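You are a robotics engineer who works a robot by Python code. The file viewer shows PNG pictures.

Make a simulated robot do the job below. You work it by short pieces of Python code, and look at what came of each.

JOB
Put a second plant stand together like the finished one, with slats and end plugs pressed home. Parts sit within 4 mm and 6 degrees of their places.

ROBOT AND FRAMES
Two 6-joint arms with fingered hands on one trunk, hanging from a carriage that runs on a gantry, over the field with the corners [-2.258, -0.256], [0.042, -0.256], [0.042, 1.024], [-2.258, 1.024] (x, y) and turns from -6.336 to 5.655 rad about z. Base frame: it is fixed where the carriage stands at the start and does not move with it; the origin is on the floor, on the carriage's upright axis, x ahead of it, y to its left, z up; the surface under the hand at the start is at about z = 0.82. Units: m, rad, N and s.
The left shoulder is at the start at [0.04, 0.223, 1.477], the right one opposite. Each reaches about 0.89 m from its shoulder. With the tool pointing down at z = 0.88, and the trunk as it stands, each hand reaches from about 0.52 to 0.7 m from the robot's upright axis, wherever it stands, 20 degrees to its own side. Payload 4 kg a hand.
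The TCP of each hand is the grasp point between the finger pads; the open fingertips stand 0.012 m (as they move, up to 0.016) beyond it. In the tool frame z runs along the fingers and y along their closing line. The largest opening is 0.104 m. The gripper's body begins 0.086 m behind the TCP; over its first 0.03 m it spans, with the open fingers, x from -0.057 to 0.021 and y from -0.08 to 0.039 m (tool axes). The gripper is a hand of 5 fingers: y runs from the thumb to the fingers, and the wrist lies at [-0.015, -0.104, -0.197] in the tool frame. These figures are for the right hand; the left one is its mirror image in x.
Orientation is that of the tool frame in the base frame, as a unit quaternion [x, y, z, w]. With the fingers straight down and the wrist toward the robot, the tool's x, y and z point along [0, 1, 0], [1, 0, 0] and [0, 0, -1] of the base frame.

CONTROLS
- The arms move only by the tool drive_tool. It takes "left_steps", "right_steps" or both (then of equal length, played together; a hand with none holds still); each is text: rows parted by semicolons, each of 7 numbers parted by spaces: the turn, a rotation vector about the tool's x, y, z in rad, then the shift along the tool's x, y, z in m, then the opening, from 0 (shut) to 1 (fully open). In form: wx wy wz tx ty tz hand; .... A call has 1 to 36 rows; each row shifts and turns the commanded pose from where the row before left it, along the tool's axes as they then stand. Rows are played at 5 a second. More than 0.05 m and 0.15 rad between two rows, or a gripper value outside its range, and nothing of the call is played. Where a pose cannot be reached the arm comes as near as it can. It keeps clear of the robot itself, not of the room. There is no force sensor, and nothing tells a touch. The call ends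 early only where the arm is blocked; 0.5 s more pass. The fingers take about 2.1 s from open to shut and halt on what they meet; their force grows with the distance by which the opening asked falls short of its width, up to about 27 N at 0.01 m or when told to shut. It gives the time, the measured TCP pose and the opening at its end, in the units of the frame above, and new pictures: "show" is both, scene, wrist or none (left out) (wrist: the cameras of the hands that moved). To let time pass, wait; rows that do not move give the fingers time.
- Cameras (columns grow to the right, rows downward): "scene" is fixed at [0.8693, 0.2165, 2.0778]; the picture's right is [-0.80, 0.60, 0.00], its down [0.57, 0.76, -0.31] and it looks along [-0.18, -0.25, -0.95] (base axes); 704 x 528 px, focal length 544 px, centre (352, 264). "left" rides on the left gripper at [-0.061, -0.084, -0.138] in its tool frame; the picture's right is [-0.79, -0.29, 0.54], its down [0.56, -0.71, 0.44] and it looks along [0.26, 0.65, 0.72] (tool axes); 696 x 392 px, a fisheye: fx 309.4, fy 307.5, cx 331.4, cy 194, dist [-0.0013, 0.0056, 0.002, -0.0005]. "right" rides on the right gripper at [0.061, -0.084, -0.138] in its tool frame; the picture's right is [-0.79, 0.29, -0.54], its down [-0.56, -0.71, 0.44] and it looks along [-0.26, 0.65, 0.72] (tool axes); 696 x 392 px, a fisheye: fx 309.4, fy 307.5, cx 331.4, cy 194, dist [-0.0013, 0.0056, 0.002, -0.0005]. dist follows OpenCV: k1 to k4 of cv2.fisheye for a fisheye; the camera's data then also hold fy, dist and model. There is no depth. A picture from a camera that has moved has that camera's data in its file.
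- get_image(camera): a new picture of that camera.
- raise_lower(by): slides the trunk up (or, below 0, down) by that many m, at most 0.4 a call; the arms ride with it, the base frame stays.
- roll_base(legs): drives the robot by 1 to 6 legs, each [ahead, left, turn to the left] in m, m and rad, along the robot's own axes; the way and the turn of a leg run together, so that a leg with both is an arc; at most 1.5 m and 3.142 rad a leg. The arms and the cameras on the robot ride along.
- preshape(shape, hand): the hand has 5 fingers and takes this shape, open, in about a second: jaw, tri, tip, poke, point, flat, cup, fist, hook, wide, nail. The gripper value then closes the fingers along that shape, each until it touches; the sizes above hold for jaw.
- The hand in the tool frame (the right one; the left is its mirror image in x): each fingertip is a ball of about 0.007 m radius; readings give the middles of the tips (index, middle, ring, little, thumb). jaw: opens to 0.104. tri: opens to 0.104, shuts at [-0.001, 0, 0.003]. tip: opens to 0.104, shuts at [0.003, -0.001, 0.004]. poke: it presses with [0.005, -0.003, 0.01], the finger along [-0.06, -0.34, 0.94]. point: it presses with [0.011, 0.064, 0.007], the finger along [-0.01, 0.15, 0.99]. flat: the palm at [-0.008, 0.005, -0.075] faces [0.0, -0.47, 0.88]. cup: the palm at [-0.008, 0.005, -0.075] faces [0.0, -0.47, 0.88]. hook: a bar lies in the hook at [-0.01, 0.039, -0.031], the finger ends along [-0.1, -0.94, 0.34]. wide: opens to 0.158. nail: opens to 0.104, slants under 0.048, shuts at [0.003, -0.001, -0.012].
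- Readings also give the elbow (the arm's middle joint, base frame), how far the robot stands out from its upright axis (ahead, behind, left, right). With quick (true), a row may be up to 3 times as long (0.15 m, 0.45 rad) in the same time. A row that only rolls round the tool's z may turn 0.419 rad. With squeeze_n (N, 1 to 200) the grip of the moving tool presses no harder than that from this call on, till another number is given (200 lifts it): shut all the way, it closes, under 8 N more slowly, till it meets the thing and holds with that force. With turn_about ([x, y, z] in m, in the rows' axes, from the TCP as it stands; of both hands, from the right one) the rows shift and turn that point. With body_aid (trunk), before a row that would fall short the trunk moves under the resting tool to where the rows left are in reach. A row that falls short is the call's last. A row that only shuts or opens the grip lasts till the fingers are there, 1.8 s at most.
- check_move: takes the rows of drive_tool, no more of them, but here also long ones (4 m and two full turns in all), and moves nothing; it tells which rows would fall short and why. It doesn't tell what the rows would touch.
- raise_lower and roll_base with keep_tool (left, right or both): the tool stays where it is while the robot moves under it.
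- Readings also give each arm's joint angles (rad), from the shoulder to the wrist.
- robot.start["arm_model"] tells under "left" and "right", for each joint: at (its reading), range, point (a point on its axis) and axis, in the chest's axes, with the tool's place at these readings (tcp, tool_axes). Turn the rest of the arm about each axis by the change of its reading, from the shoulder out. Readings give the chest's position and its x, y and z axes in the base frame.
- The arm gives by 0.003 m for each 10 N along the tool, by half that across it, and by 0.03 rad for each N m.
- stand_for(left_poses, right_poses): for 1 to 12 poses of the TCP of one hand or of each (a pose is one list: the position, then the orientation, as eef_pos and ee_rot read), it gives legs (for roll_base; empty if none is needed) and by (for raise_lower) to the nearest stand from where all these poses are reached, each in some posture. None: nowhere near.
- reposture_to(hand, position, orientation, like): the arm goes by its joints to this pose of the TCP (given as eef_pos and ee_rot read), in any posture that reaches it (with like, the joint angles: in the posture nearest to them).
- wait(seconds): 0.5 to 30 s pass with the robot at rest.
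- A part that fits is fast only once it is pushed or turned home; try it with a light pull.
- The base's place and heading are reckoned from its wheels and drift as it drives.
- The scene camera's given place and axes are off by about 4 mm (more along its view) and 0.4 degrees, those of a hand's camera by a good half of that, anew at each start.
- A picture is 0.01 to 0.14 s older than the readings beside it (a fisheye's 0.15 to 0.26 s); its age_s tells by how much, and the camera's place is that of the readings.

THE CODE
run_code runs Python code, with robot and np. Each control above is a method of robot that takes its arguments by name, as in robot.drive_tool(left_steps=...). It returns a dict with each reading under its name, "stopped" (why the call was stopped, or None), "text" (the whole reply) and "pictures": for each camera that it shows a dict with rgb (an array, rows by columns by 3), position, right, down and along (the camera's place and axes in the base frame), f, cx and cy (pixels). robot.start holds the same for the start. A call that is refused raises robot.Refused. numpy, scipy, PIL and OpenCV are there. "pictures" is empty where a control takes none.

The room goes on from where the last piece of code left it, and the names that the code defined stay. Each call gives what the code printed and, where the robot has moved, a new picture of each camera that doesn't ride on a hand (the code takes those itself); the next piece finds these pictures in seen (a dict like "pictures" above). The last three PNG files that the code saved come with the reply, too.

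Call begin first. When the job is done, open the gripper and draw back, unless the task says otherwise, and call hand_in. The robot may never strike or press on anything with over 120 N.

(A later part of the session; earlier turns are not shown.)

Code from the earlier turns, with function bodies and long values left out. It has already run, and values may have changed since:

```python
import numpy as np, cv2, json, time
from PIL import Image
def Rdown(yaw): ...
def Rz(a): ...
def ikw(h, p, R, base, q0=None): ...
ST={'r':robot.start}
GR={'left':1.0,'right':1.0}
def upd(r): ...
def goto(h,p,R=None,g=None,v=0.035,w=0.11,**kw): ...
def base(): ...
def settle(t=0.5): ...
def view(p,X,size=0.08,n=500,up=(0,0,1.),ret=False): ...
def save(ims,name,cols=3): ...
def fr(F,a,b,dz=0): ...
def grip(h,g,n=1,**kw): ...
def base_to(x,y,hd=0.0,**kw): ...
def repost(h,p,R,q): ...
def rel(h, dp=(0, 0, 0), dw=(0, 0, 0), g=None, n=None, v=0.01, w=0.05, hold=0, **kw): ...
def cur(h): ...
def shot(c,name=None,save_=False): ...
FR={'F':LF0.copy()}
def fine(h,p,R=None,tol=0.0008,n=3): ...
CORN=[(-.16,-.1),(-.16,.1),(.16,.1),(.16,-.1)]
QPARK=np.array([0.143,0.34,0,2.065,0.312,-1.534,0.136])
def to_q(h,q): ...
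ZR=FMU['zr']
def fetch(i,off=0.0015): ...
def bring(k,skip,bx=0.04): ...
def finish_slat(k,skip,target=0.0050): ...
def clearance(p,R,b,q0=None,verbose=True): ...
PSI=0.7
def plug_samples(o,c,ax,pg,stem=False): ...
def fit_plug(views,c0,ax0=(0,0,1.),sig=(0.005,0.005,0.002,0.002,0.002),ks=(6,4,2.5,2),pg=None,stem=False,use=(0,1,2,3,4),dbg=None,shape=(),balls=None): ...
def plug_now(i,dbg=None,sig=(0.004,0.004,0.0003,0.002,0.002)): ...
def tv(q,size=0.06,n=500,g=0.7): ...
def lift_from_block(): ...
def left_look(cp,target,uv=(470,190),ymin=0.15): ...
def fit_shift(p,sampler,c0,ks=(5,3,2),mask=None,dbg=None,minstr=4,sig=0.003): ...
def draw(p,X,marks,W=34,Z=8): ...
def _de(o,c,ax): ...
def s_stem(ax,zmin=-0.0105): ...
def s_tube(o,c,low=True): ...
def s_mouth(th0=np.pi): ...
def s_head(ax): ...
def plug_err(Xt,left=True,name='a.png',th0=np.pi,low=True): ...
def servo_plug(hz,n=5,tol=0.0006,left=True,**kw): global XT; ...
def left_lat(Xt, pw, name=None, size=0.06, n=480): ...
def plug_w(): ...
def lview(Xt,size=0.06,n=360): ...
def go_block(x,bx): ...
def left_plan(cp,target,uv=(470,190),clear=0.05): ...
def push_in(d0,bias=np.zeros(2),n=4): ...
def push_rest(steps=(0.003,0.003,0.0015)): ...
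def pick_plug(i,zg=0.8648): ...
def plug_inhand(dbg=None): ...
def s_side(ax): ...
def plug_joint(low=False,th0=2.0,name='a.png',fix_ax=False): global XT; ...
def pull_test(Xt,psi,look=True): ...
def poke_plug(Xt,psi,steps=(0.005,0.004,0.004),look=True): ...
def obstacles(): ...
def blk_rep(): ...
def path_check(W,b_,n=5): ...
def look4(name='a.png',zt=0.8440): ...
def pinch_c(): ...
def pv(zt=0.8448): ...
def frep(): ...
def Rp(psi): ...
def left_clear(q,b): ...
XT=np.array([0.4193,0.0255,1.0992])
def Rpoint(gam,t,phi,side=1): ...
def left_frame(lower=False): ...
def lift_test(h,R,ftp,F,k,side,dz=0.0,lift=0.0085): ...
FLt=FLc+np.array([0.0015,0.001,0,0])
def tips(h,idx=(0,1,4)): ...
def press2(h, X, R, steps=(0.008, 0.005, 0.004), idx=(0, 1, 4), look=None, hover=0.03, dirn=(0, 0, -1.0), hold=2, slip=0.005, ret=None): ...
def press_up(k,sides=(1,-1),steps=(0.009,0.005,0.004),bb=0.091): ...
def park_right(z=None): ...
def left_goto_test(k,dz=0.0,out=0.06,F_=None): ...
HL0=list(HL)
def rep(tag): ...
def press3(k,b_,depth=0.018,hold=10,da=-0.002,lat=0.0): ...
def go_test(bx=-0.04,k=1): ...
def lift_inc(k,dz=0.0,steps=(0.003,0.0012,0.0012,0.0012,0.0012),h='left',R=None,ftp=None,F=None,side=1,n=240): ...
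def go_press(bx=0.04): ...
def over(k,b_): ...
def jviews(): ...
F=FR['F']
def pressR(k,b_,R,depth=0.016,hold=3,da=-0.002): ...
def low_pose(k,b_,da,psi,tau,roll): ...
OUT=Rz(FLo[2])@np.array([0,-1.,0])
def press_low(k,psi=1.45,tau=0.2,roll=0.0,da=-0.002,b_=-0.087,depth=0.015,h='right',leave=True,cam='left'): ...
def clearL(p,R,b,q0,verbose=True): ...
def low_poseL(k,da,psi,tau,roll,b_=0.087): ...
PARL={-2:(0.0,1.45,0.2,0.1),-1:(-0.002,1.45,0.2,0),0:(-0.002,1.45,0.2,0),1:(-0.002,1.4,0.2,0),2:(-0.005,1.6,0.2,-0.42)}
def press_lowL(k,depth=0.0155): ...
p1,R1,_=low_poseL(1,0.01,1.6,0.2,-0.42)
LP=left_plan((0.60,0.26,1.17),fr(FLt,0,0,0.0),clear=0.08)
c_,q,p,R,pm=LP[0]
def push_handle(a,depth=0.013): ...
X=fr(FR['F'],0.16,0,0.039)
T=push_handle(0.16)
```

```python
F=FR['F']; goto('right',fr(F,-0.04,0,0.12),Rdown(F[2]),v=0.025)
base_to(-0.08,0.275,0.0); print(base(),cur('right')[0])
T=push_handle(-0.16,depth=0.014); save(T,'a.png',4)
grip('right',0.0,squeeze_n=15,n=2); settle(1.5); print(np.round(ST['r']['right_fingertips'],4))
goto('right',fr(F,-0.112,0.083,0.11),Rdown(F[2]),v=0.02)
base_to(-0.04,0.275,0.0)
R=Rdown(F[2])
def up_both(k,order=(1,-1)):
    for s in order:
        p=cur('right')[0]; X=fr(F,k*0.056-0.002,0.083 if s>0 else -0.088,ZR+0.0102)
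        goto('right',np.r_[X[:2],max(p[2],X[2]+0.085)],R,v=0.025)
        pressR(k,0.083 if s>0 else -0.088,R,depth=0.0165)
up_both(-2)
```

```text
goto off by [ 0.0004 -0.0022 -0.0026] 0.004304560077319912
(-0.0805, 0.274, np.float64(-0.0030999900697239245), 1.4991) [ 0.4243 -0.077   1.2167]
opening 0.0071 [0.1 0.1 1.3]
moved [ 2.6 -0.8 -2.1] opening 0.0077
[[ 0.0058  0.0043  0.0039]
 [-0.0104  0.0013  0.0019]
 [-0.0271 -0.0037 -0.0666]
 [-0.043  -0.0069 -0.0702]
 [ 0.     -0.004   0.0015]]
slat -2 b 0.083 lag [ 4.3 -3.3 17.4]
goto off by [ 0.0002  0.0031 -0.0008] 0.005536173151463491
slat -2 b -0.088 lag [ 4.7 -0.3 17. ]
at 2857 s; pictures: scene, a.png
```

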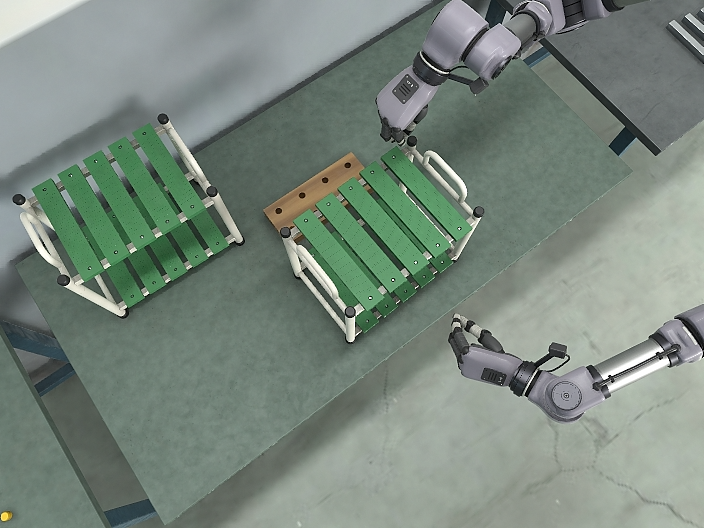

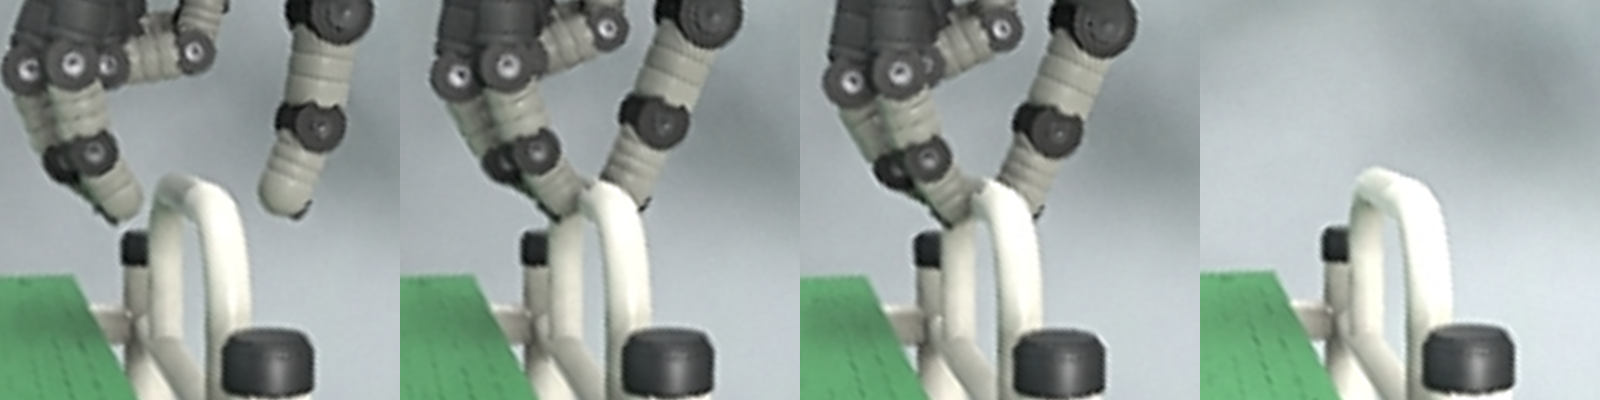

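```python
base_to(0.04,0.275,0.0); print(base(),cur('right')[0])
up_both(-1,(-1,1)); up_both(0,(1,-1)); up_both(1,(-1,1)); up_both(2,(1,-1))
print(cur('right')[0], XT, PSI)
for a,b_ in CORN: print(np.round(fr(F,a,b_,0),4))
```

```text
(0.0468, 0.2753, np.float64(-0.0030999900697239245), 1.499) [ 0.5607 -0.1605  1.18  ]
goto off by [-0.0029 -0.0002 -0.0011] 0.00359339137265334
slat -1 b -0.088 lag [ 5.8 -1.2 16.3]
goto off by [-0.0003 -0.0034  0.0008] 0.008388606668590298
slat -1 b 0.083 lag [ 4.9 -0.5 17.6]
slat 0 b 0.083 lag [ 4.6 -0.3 17.3]
goto off by [-0.0002 -0.0024 -0.0031] 0.005091024330304617
slat 0 b -0.088 lag [ 3.5 -1.  15.8]
goto off by [-0.0002  0.0004  0.0036] 0.009473098917695159
slat 1 b -0.088 lag [ 5.7 -1.3 17. ]
goto off by [-0.0012  0.0018 -0.0028] 0.0037890131575421863
slat 1 b 0.083 lag [ 5.5  0.2 16.6]
slat 2 b 0.083 lag [ 7.5 -0.3 16.9]
goto off by [-0.0032  0.0021  0.0012] 0.008556418167303731
slat 2 b -0.088 lag [ 5.2 -1.1 17.3]
[ 0.6973 -0.1555  1.177 ] [0.4193 0.0255 1.0992] 0.7
[ 0.4264 -0.1731  1.0992]
[0.4194 0.0268 1.0992]
[0.7392 0.038  1.0992]
[ 0.7462 -0.1619  1.0992]
at 2946 s; pictures: scene
```

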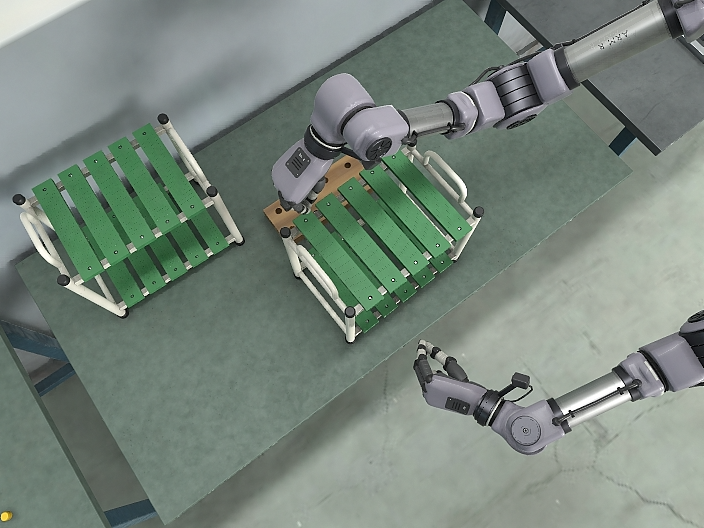

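```python
goto('right',(0.69,-0.10,1.22),Rdown(0.3),v=0.02)
goto('right',(0.66,0.0,1.22),Rdown(0.5),v=0.025)
to_q('left',QPARK); print(cur('left')[0])
base_to(0.04,0.07,0.0); print(base(),cur('right')[0],cur('left')[0])
XT=fr(FR['F'],0.16,-0.1,0)
goto('right',XT+[0,0,0.09],Rdown(PSI),g=0.27,v=0.02); settle()
LP=left_plan((0.62,0.10,1.17),XT)
def mark(q,X,size=0.06,n=400):
    im=view(q,X,size,n); cv2.drawMarker(im,(n//2,n//2),(255,0,0),cv2.MARKER_CROSS,14,1); return im
save([mark(shot('right'),XT+[0,0,0.0128])],'a.png')
```

```text
[0.5402 0.6152 1.1424]
(0.0401, 0.0702, np.float64(0.000799999829333399), 1.4976) [ 0.6583 -0.2018  1.2215] [0.5356 0.4113 1.1419]
cost 10.51 [ 0.6  -0.14  0.    0.71  1.05 -1.06  0.27] tcp [0.616 0.029 0.992] cam [0.608 0.153 1.112] [534. 108.] clear 0.046 0.289 path 0.039
cost 10.72 [ 0.56 -0.18  0.    0.72  1.03 -0.94  0.43] tcp [0.622 0.009 0.983] cam [0.609 0.136 1.099] [557. 147.] clear 0.045 0.290 path 0.032
cost 13.57 [ 0.58 -0.16  0.    0.7   1.22 -0.92 -0.28] tcp [0.624 0.012 0.989] cam [0.569 0.13  1.102] [468.  80.] clear 0.044 0.255 path 0.031
at 2956 s; pictures: scene, a.png
```

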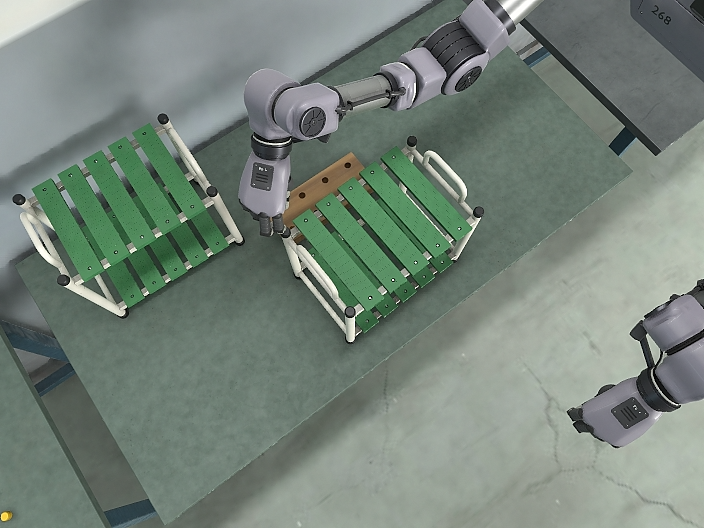

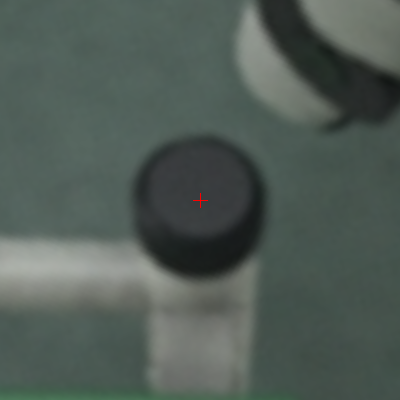

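```python
HL=HL0
LP=left_plan((0.62,0.10,1.17),XT,clear=0.06)
LP2=left_plan((0.66,0.14,1.22),XT,clear=0.06)
```

```text
cost 11.35 [ 0.61 -0.13  0.    0.72  1.   -1.06  0.24] tcp [0.624 0.046 0.989] cam [0.611 0.161 1.117] [543. 107.] clear 0.056 0.303 path 0.056
cost 15.69 [ 0.55 -0.18  0.    0.72  1.06 -0.86  0.29] tcp [0.633 0.015 0.98 ] cam [0.601 0.136 1.098] [553. 148.] clear 0.047 0.293 path 0.047
cost 15.82 [ 0.56 -0.2   0.    0.7   1.08 -0.86  0.34] tcp [ 0.629 -0.     0.984] cam [0.603 0.127 1.097] [548. 151.] clear 0.046 0.284 path 0.046
cost 16.06 [ 0.65 -0.11  0.    0.71  0.93 -1.06  0.24] tcp [0.644 0.071 0.995] cam [0.627 0.175 1.132] [558. 119.] clear 0.054 0.306 path 0.054
cost 1.20 [ 0.87 -0.15  0.    0.87  1.09 -0.93 -1.27] tcp [0.791 0.051 1.193] cam [0.65  0.143 1.234] [525. 169.] clear 0.060 0.147 path 0.060
cost 20.42 [ 0.63 -0.08  0.    0.71  1.1  -1.06  0.04] tcp [0.633 0.067 0.997] cam [0.607 0.183 1.123] [520. 106.] clear 0.055 0.301 path 0.055
at 2956 s; pictures: none, as the robot has not moved
```

```python
LP2=left_plan((0.58,0.14,1.22),XT,clear=0.06)
c_,q,p,R,pm=min(LP2,key=lambda t:t[0]); assert pm>0.05 and p[2]>1.15
repost('left',p,R,q); settle()
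XT=fr(FR['F'],0.16,-0.1,0)+[0.0005,0,0]
ok=poke_plug(XT,PSI); print(ok)
```

```text
cost 0.41 [ 0.54 -0.18  0.    1.4   1.02 -0.99 -1.17] tcp [0.723 0.06  1.199] cam [0.577 0.15  1.222] [497. 198.] clear 0.060 0.156 path 0.060
cost 30.21 [ 0.55 -0.17  0.    0.71  1.05 -0.84 -0.01] tcp [0.626 0.026 0.961] cam [0.579 0.132 1.089] [542.  84.] clear 0.047 0.306 path 0.047
cost 20.58 [ 0.59 -0.1   0.    0.71  1.19 -1.03 -0.19] tcp [0.616 0.045 0.988] cam [0.576 0.165 1.106] [481.  75.] clear 0.054 0.295 path 0.054
  aim [ 3.  -0.4 13. ]
False
at 2967 s; pictures: scene, a.png
```

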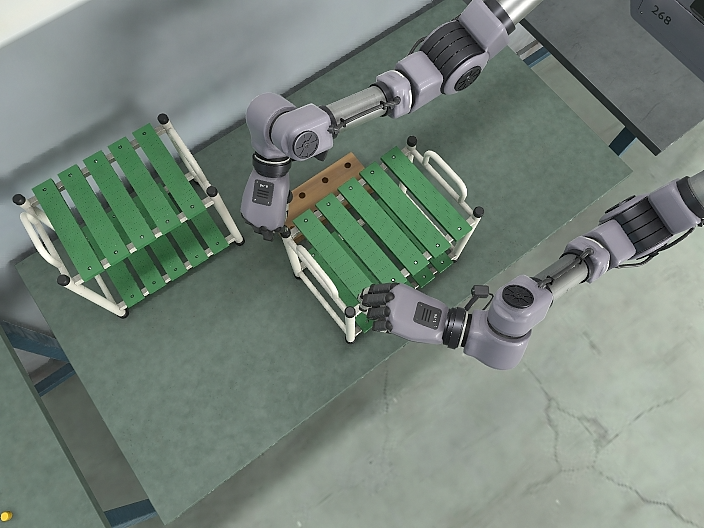

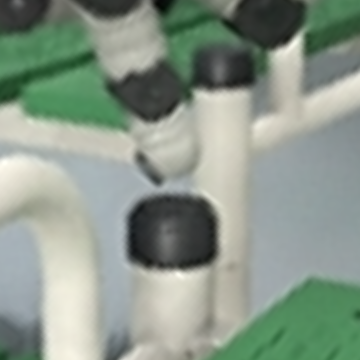

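```python
def poke2(Xt,psi,depth=0.014):
    R=Rdown(psi); ft=np.array(ST['r']['right_fingertips'])[0]; print('tip',ft); assert np.linalg.norm(ft-[0.005,-0.002,0.0026])<0.005
    top=Xt+[-0.0015,0,0.0128]; p=top+[0,0,0.007]-R@ft
    goto('right',p+[0,0,0.015],R,v=0.015); settle(); fine('right',p+[0,0,0.006],R,tol=0.0009,n=4)
    e=tips('right',(0,))[0]-top; print(' aim',np.round(e*1000,1)); T=[lview(Xt+[0,0,0.012],0.08)]
    if np.hypot(*e[:2])>0.0025: return T
    p0=cur('right')[0]; d=np.array([0,0,p[2]-depth-p0[2]]); rel('right',d,n=7,hold=3)
    print(' lag',np.round((cur('right')[0]-p0-d)*1000,1),'tip',np.round((tips('right',(0,))[0]-top)*1000,1)); T.append(lview(Xt+[0,0,0.012],0.08))
    rel('right',-d,n=4); rel('right',(0,0,0.06),v=0.02); settle(); T.append(lview(Xt+[0,0,0.012],0.08)); return T
T=poke2(XT,PSI); save(T,'a.png',3)
```

```text
tip [ 0.0047 -0.0001  0.0035]
 aim [-0.   1.3 13.2]
 lag [ 4.3  0.1 13.8] tip [ 1.9 -0.5  7.6]
at 2979 s; pictures: scene, a.png
```

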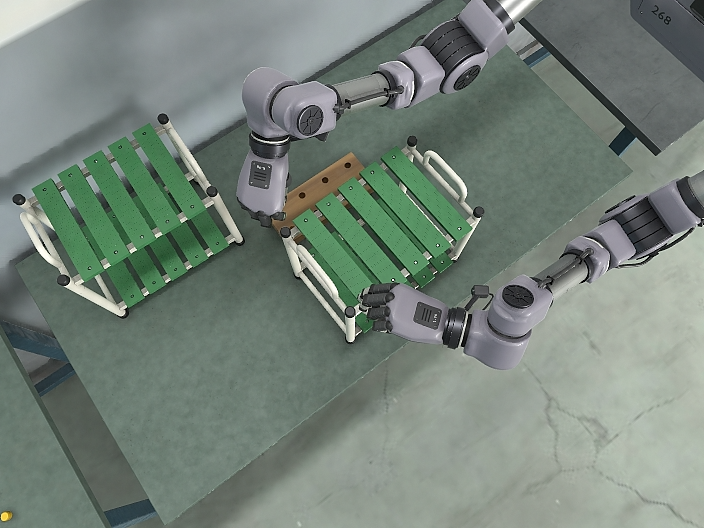

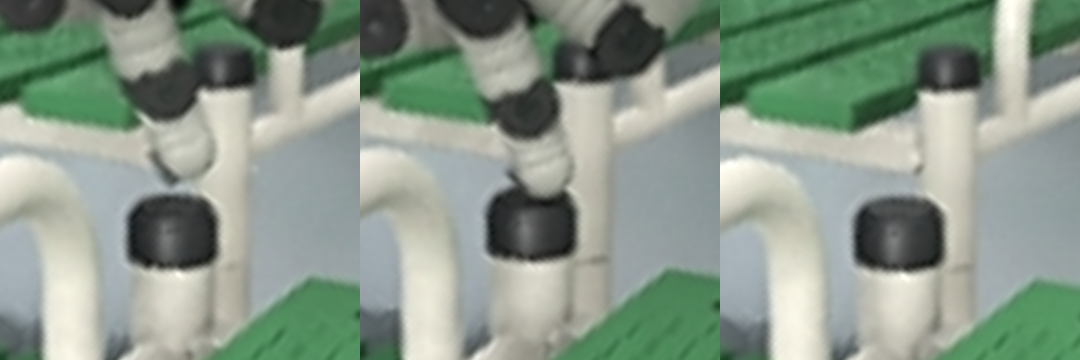

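```python
pull_test(XT,PSI)
```

```text
0.0162 [-0.0002  0.0006  0.0001]
0.0158 [-0.0005  0.0003  0.0015]
0.0152 [-0.0005  0.0007  0.0043]
at 2999 s; pictures: scene, b.png
```

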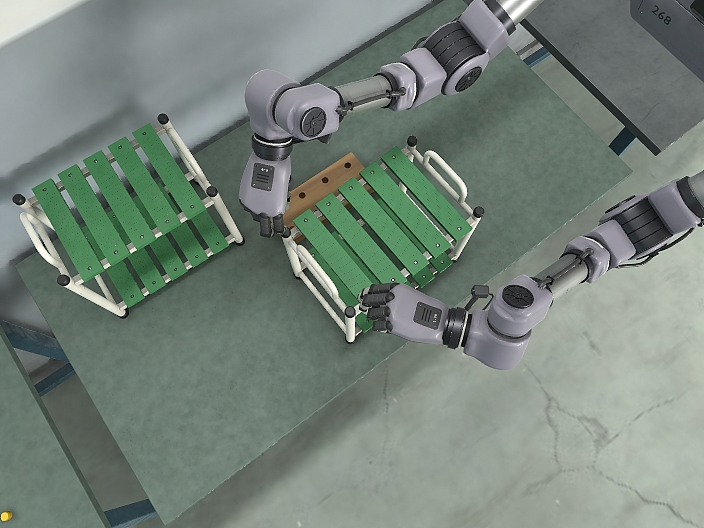

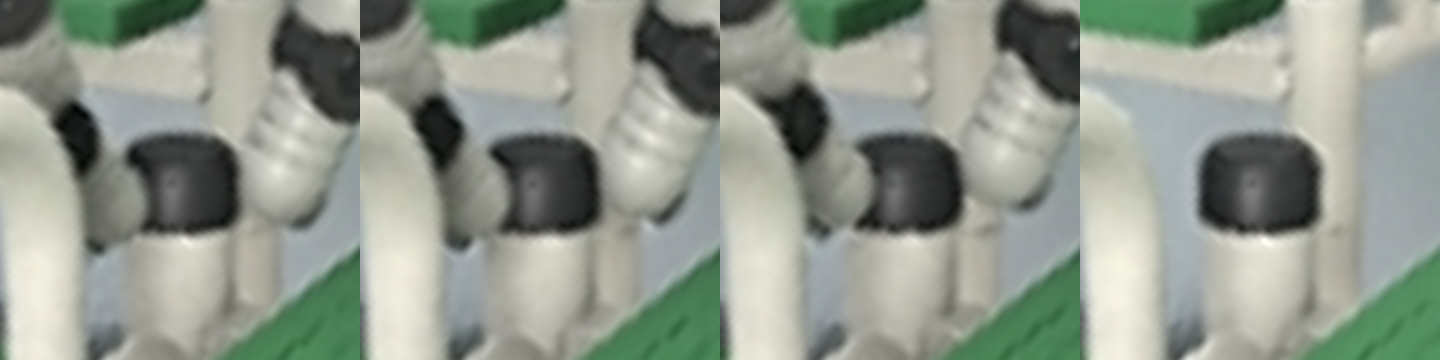

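```python
def to_poke():
    upd(robot.preshape(shape='poke',hand='right')); GR['right']=1.0; settle(2.0)
to_poke(); T=poke2(XT,PSI)
q0=np.array(ST['r']['left_joint angles']); print(min(left_clear(q0+(QPARK-q0)*t,base())[0] for t in np.linspace(0,1,13)))
rel('left',(0,0.12,0.02),v=0.02); to_q('left',QPARK)
rel('right',(0,0,0.04),v=0.02)
for (a,b_),bb in (((0.16,0.1),(0.04,0.27)),((-0.16,0.1),(-0.2,0.27)),((-0.16,-0.1),(-0.2,0.07))):
    X=fr(FR['F'],a,b_,0.0128+0.0096); clearance(X,Rdown(PSI),(bb[0],bb[1],0,1.5),np.array(ST['r']['right_joint angles']))
print(cur('right')[0]); save(T,'a.png',3)
```

```text
tip [0.0046 0.     0.0029]
 aim [-0.2  0.4 13.6]
 lag [ 4.1  1.1 14.8] tip [ 0.6 -0.7  8.3]
0.059403042627222125
  err 0.0000 marg 0.46 sv 0.078 q [ 0.85  0.06  0.    0.97  0.47 -1.34 -0.73] elbow [0.36 0.03 1.3 ] [('little2', 22, 9), ('thumb', 31, 9), ('ring', 35, 9)]
  err 0.0000 marg 0.48 sv 0.127 q [ 0.57  0.1   0.    1.47  0.5  -1.53 -0.62] elbow [0.05 0.01 1.23] [('little2', 22, 8), ('thumb', 31, 8), ('ring', 35, 8)]
  err 0.0000 marg 0.49 sv 0.124 q [ 0.59  0.1   0.    1.44  0.5  -1.51 -0.63] elbow [ 0.06 -0.19  1.23] [('idx', 16, 8), ('mid', 33, 8), ('ring', 41, 4)]
[ 0.746  -0.1652  1.2279]
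at 3015 s; pictures: scene, a.png
```

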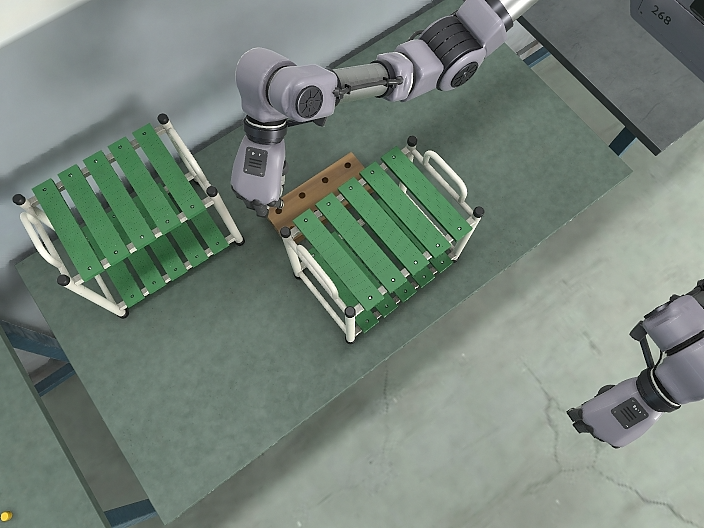

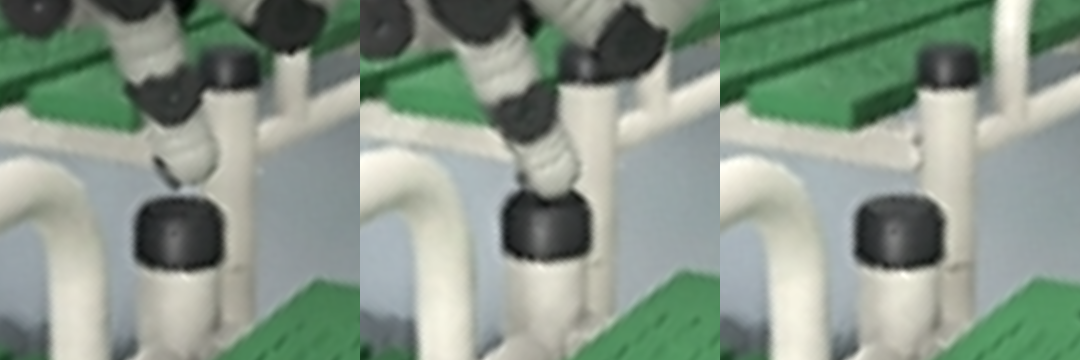

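```python
lview0=lview
lview=lambda X,size=0.06,n=300: mark(shot('right'),X+[0,0,0.0008],size,n)
T=[]
for (a,b_),bb in (((0.16,0.1),(0.04,0.27)),((-0.16,0.1),(-0.2,0.27)),((-0.16,-0.1),(-0.2,0.07))):
    assert cur('right')[0][2]>1.2
    base_to(bb[0],bb[1],0.0); Xt=fr(FR['F'],a,b_,0)+[0.0005,-0.0005,0]
    goto('right',Xt+[0,0,0.12],Rdown(PSI),v=0.02); goto('right',Xt+[0,0,0.07],Rdown(PSI),v=0.02)
    t=poke2(Xt,PSI); T+=t+[t[-1]]*(3-len(t))
    p=cur('right')[0]; goto('right',(p[0],p[1],1.228),Rdown(PSI),v=0.02)
lview=lview0
save(T,'a.png',3)
```

```text
tip [ 0.0054 -0.0021  0.0034]
goto off by [ 0.0012 -0.002   0.002 ] 0.0055216594006168235
 aim [-0.2 -0.2 13.7]
 lag [ 3.8  2.3 11. ] tip [2.  0.4 6.7]
tip [ 0.0048 -0.0001  0.0031]
 aim [-0.5  1.1 12. ]
 lag [ 3.7 -0.2 12. ] tip [ 0.1 -2.   5.8]
tip [0.0048 0.0009 0.0029]
 aim [ 0.8  0.2 14. ]
 lag [ 3.8  2.6 13.8] tip [ 0.2 -0.3  9.2]
at 3063 s; pictures: scene, a.png
```

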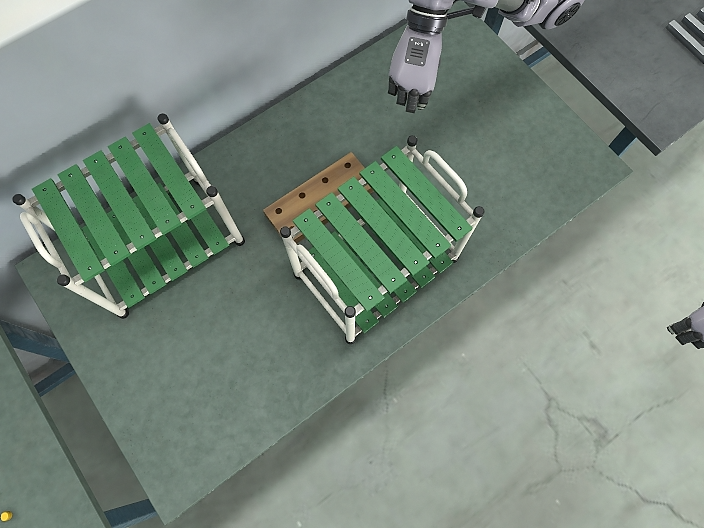

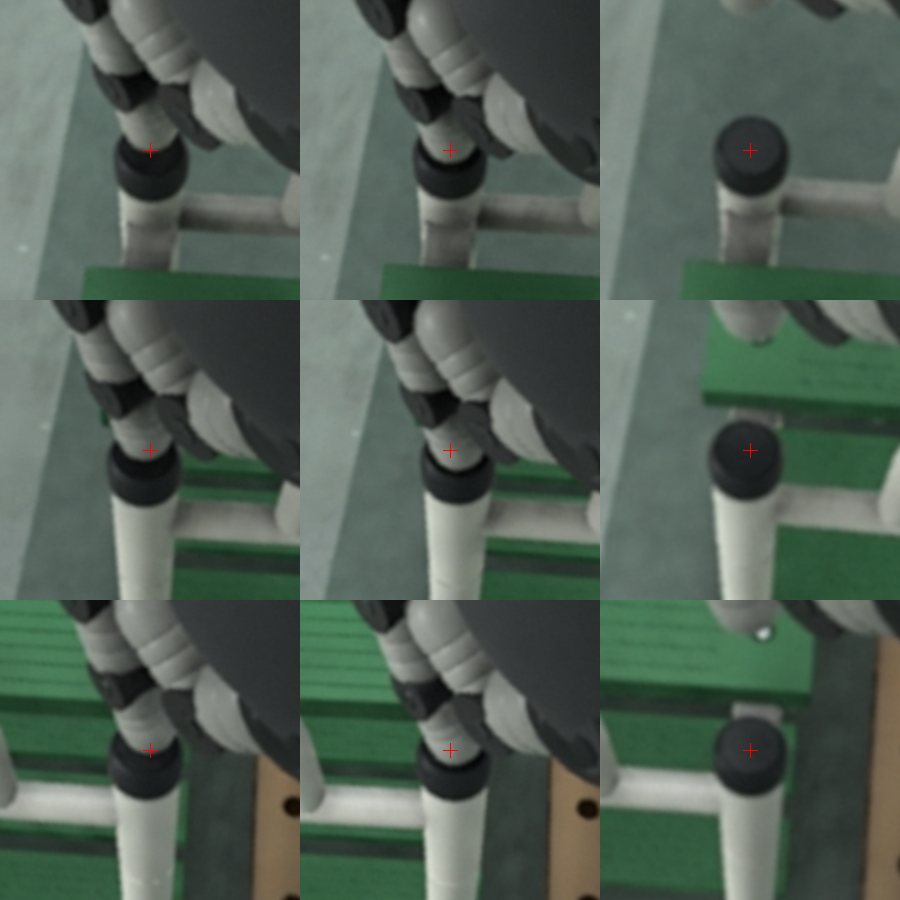

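```python
p=cur('right')[0]; goto('right',(0.30,-0.24,1.23),Rdown(0.3),v=0.02)
base_to(-0.04,0.20,0.0); print(base(),cur('right')[0])
upd(robot.raise_lower(by=1.45-base()[3])); print(cur('right')[0])
LP=left_plan((0.56,0.34,1.04),fr(FLt,0,0,-0.10),uv=(480,190),clear=0.08)
c_,q,p,R,pm=min(LP,key=lambda t:t[0]); assert pm>0.06 and p[2]>0.88
repost('left',p,R,q); settle()
ql=shot('left','cl'); Rf=Rz(FLt[2])
Image.fromarray(view(ql,fr(FLt,0,0.05,-0.11),0.52,1100)).save('a.png')
```

```text
goto off by [-0.0018  0.0021 -0.0021] 0.005212025439846964
(-0.0377, 0.2038, np.float64(0.0006999998856667002), 1.4975) [ 0.4566 -0.1038  1.2285]
[ 0.4568 -0.1029  1.1808]
cost 0.01 [ 0.71 -0.05  0.    0.47  1.25 -1.39  0.72] tcp [0.501 0.191 0.975] cam [0.56 0.34 1.04] [480. 190.] clear 0.138 0.335 path 0.138
cost 0.01 [ 0.71 -0.05  0.    0.47  1.25 -1.39  0.72] tcp [0.501 0.191 0.975] cam [0.56 0.34 1.04] [480. 190.] clear 0.138 0.335 path 0.138
cost 0.01 [ 0.71 -0.05  0.    0.47  1.25 -1.39  0.72] tcp [0.501 0.191 0.975] cam [0.56 0.34 1.04] [480. 190.] clear 0.138 0.335 path 0.138
at 3072 s; pictures: scene, a.png
```

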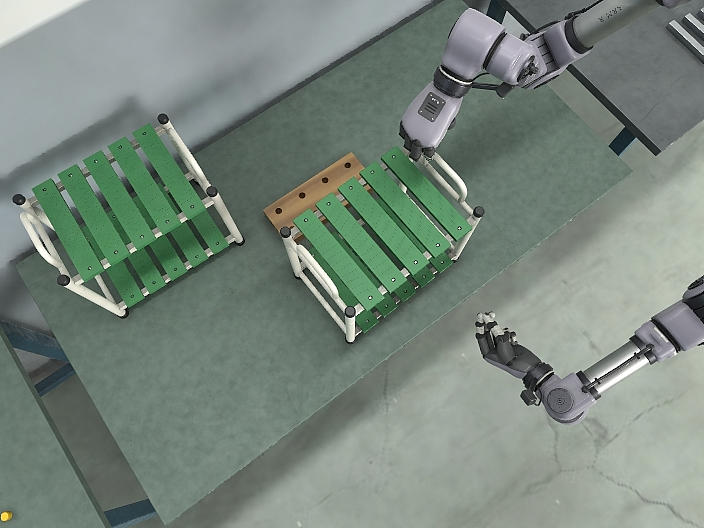

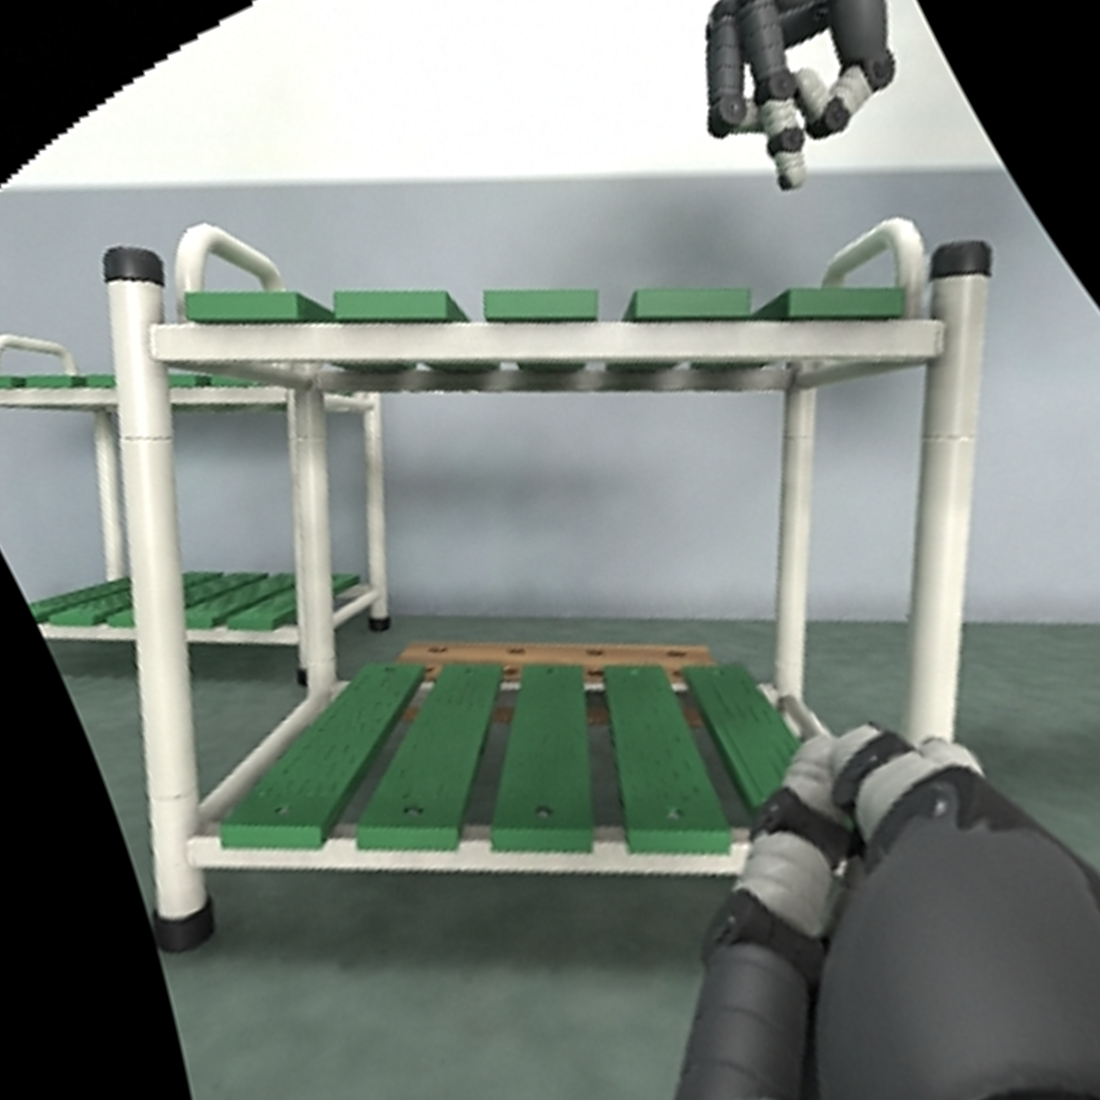

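```python
upd(robot.raise_lower(by=1.54-base()[3]))
rel('left',(0,0.10,0.03),v=0.02); to_q('left',QPARK)
base_to(-0.30,0.45,0.0)
for h in ('right','left'):
    upd(robot.preshape(shape='jaw',hand=h)); GR[h]=1.0; grip(h,1.0,n=2)
settle(2.0); print(base(),cur('right')[0],cur('left')[0],ST['r']['right_opening'],ST['r']['left_opening'])
q=shot('scene'); s0=robot.start['pictures']['scene']['rgb']
save([s0,q['rgb']],'a.png',2)
Image.fromarray(q['rgb'][90:370,0:510]).resize((1530,840),Image.BICUBIC).save('b.png')
```

```text
(-0.3025, 0.4509, np.float64(0.01040066506117818), 1.5402) [0.1959 0.1466 1.2731] [0.1913 0.7967 1.1837] 0.1027 0.0978
at 3087 s; pictures: scene, a.png, b.png
```

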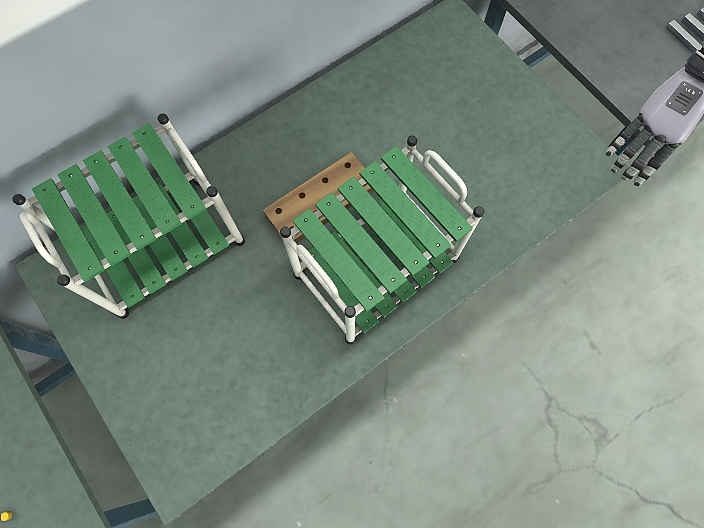

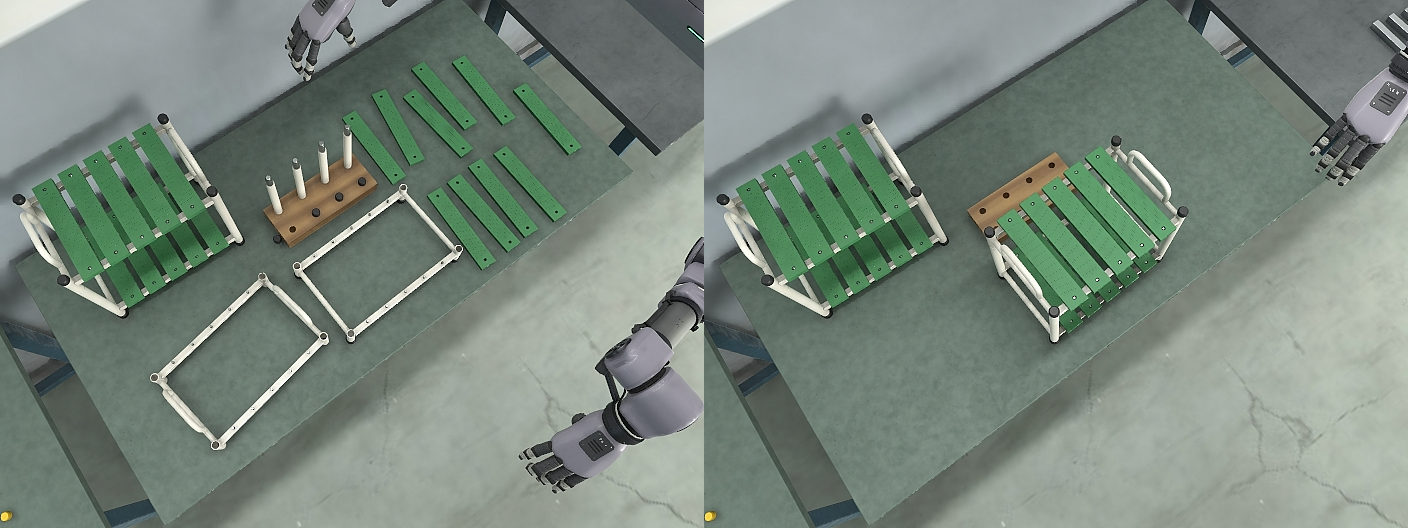

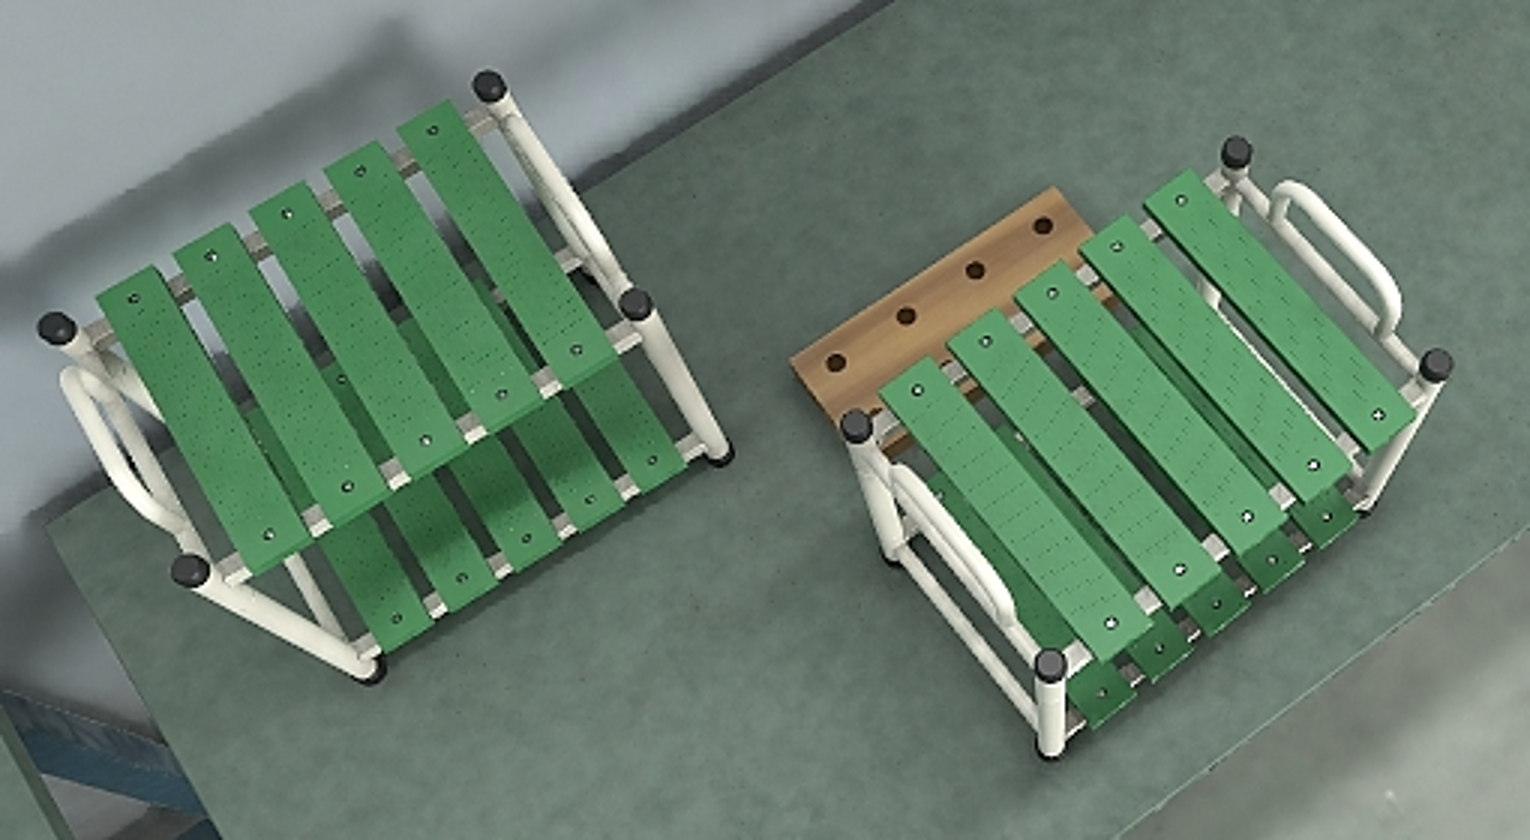

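Request:
hand_in()

```text
Handed in.
```

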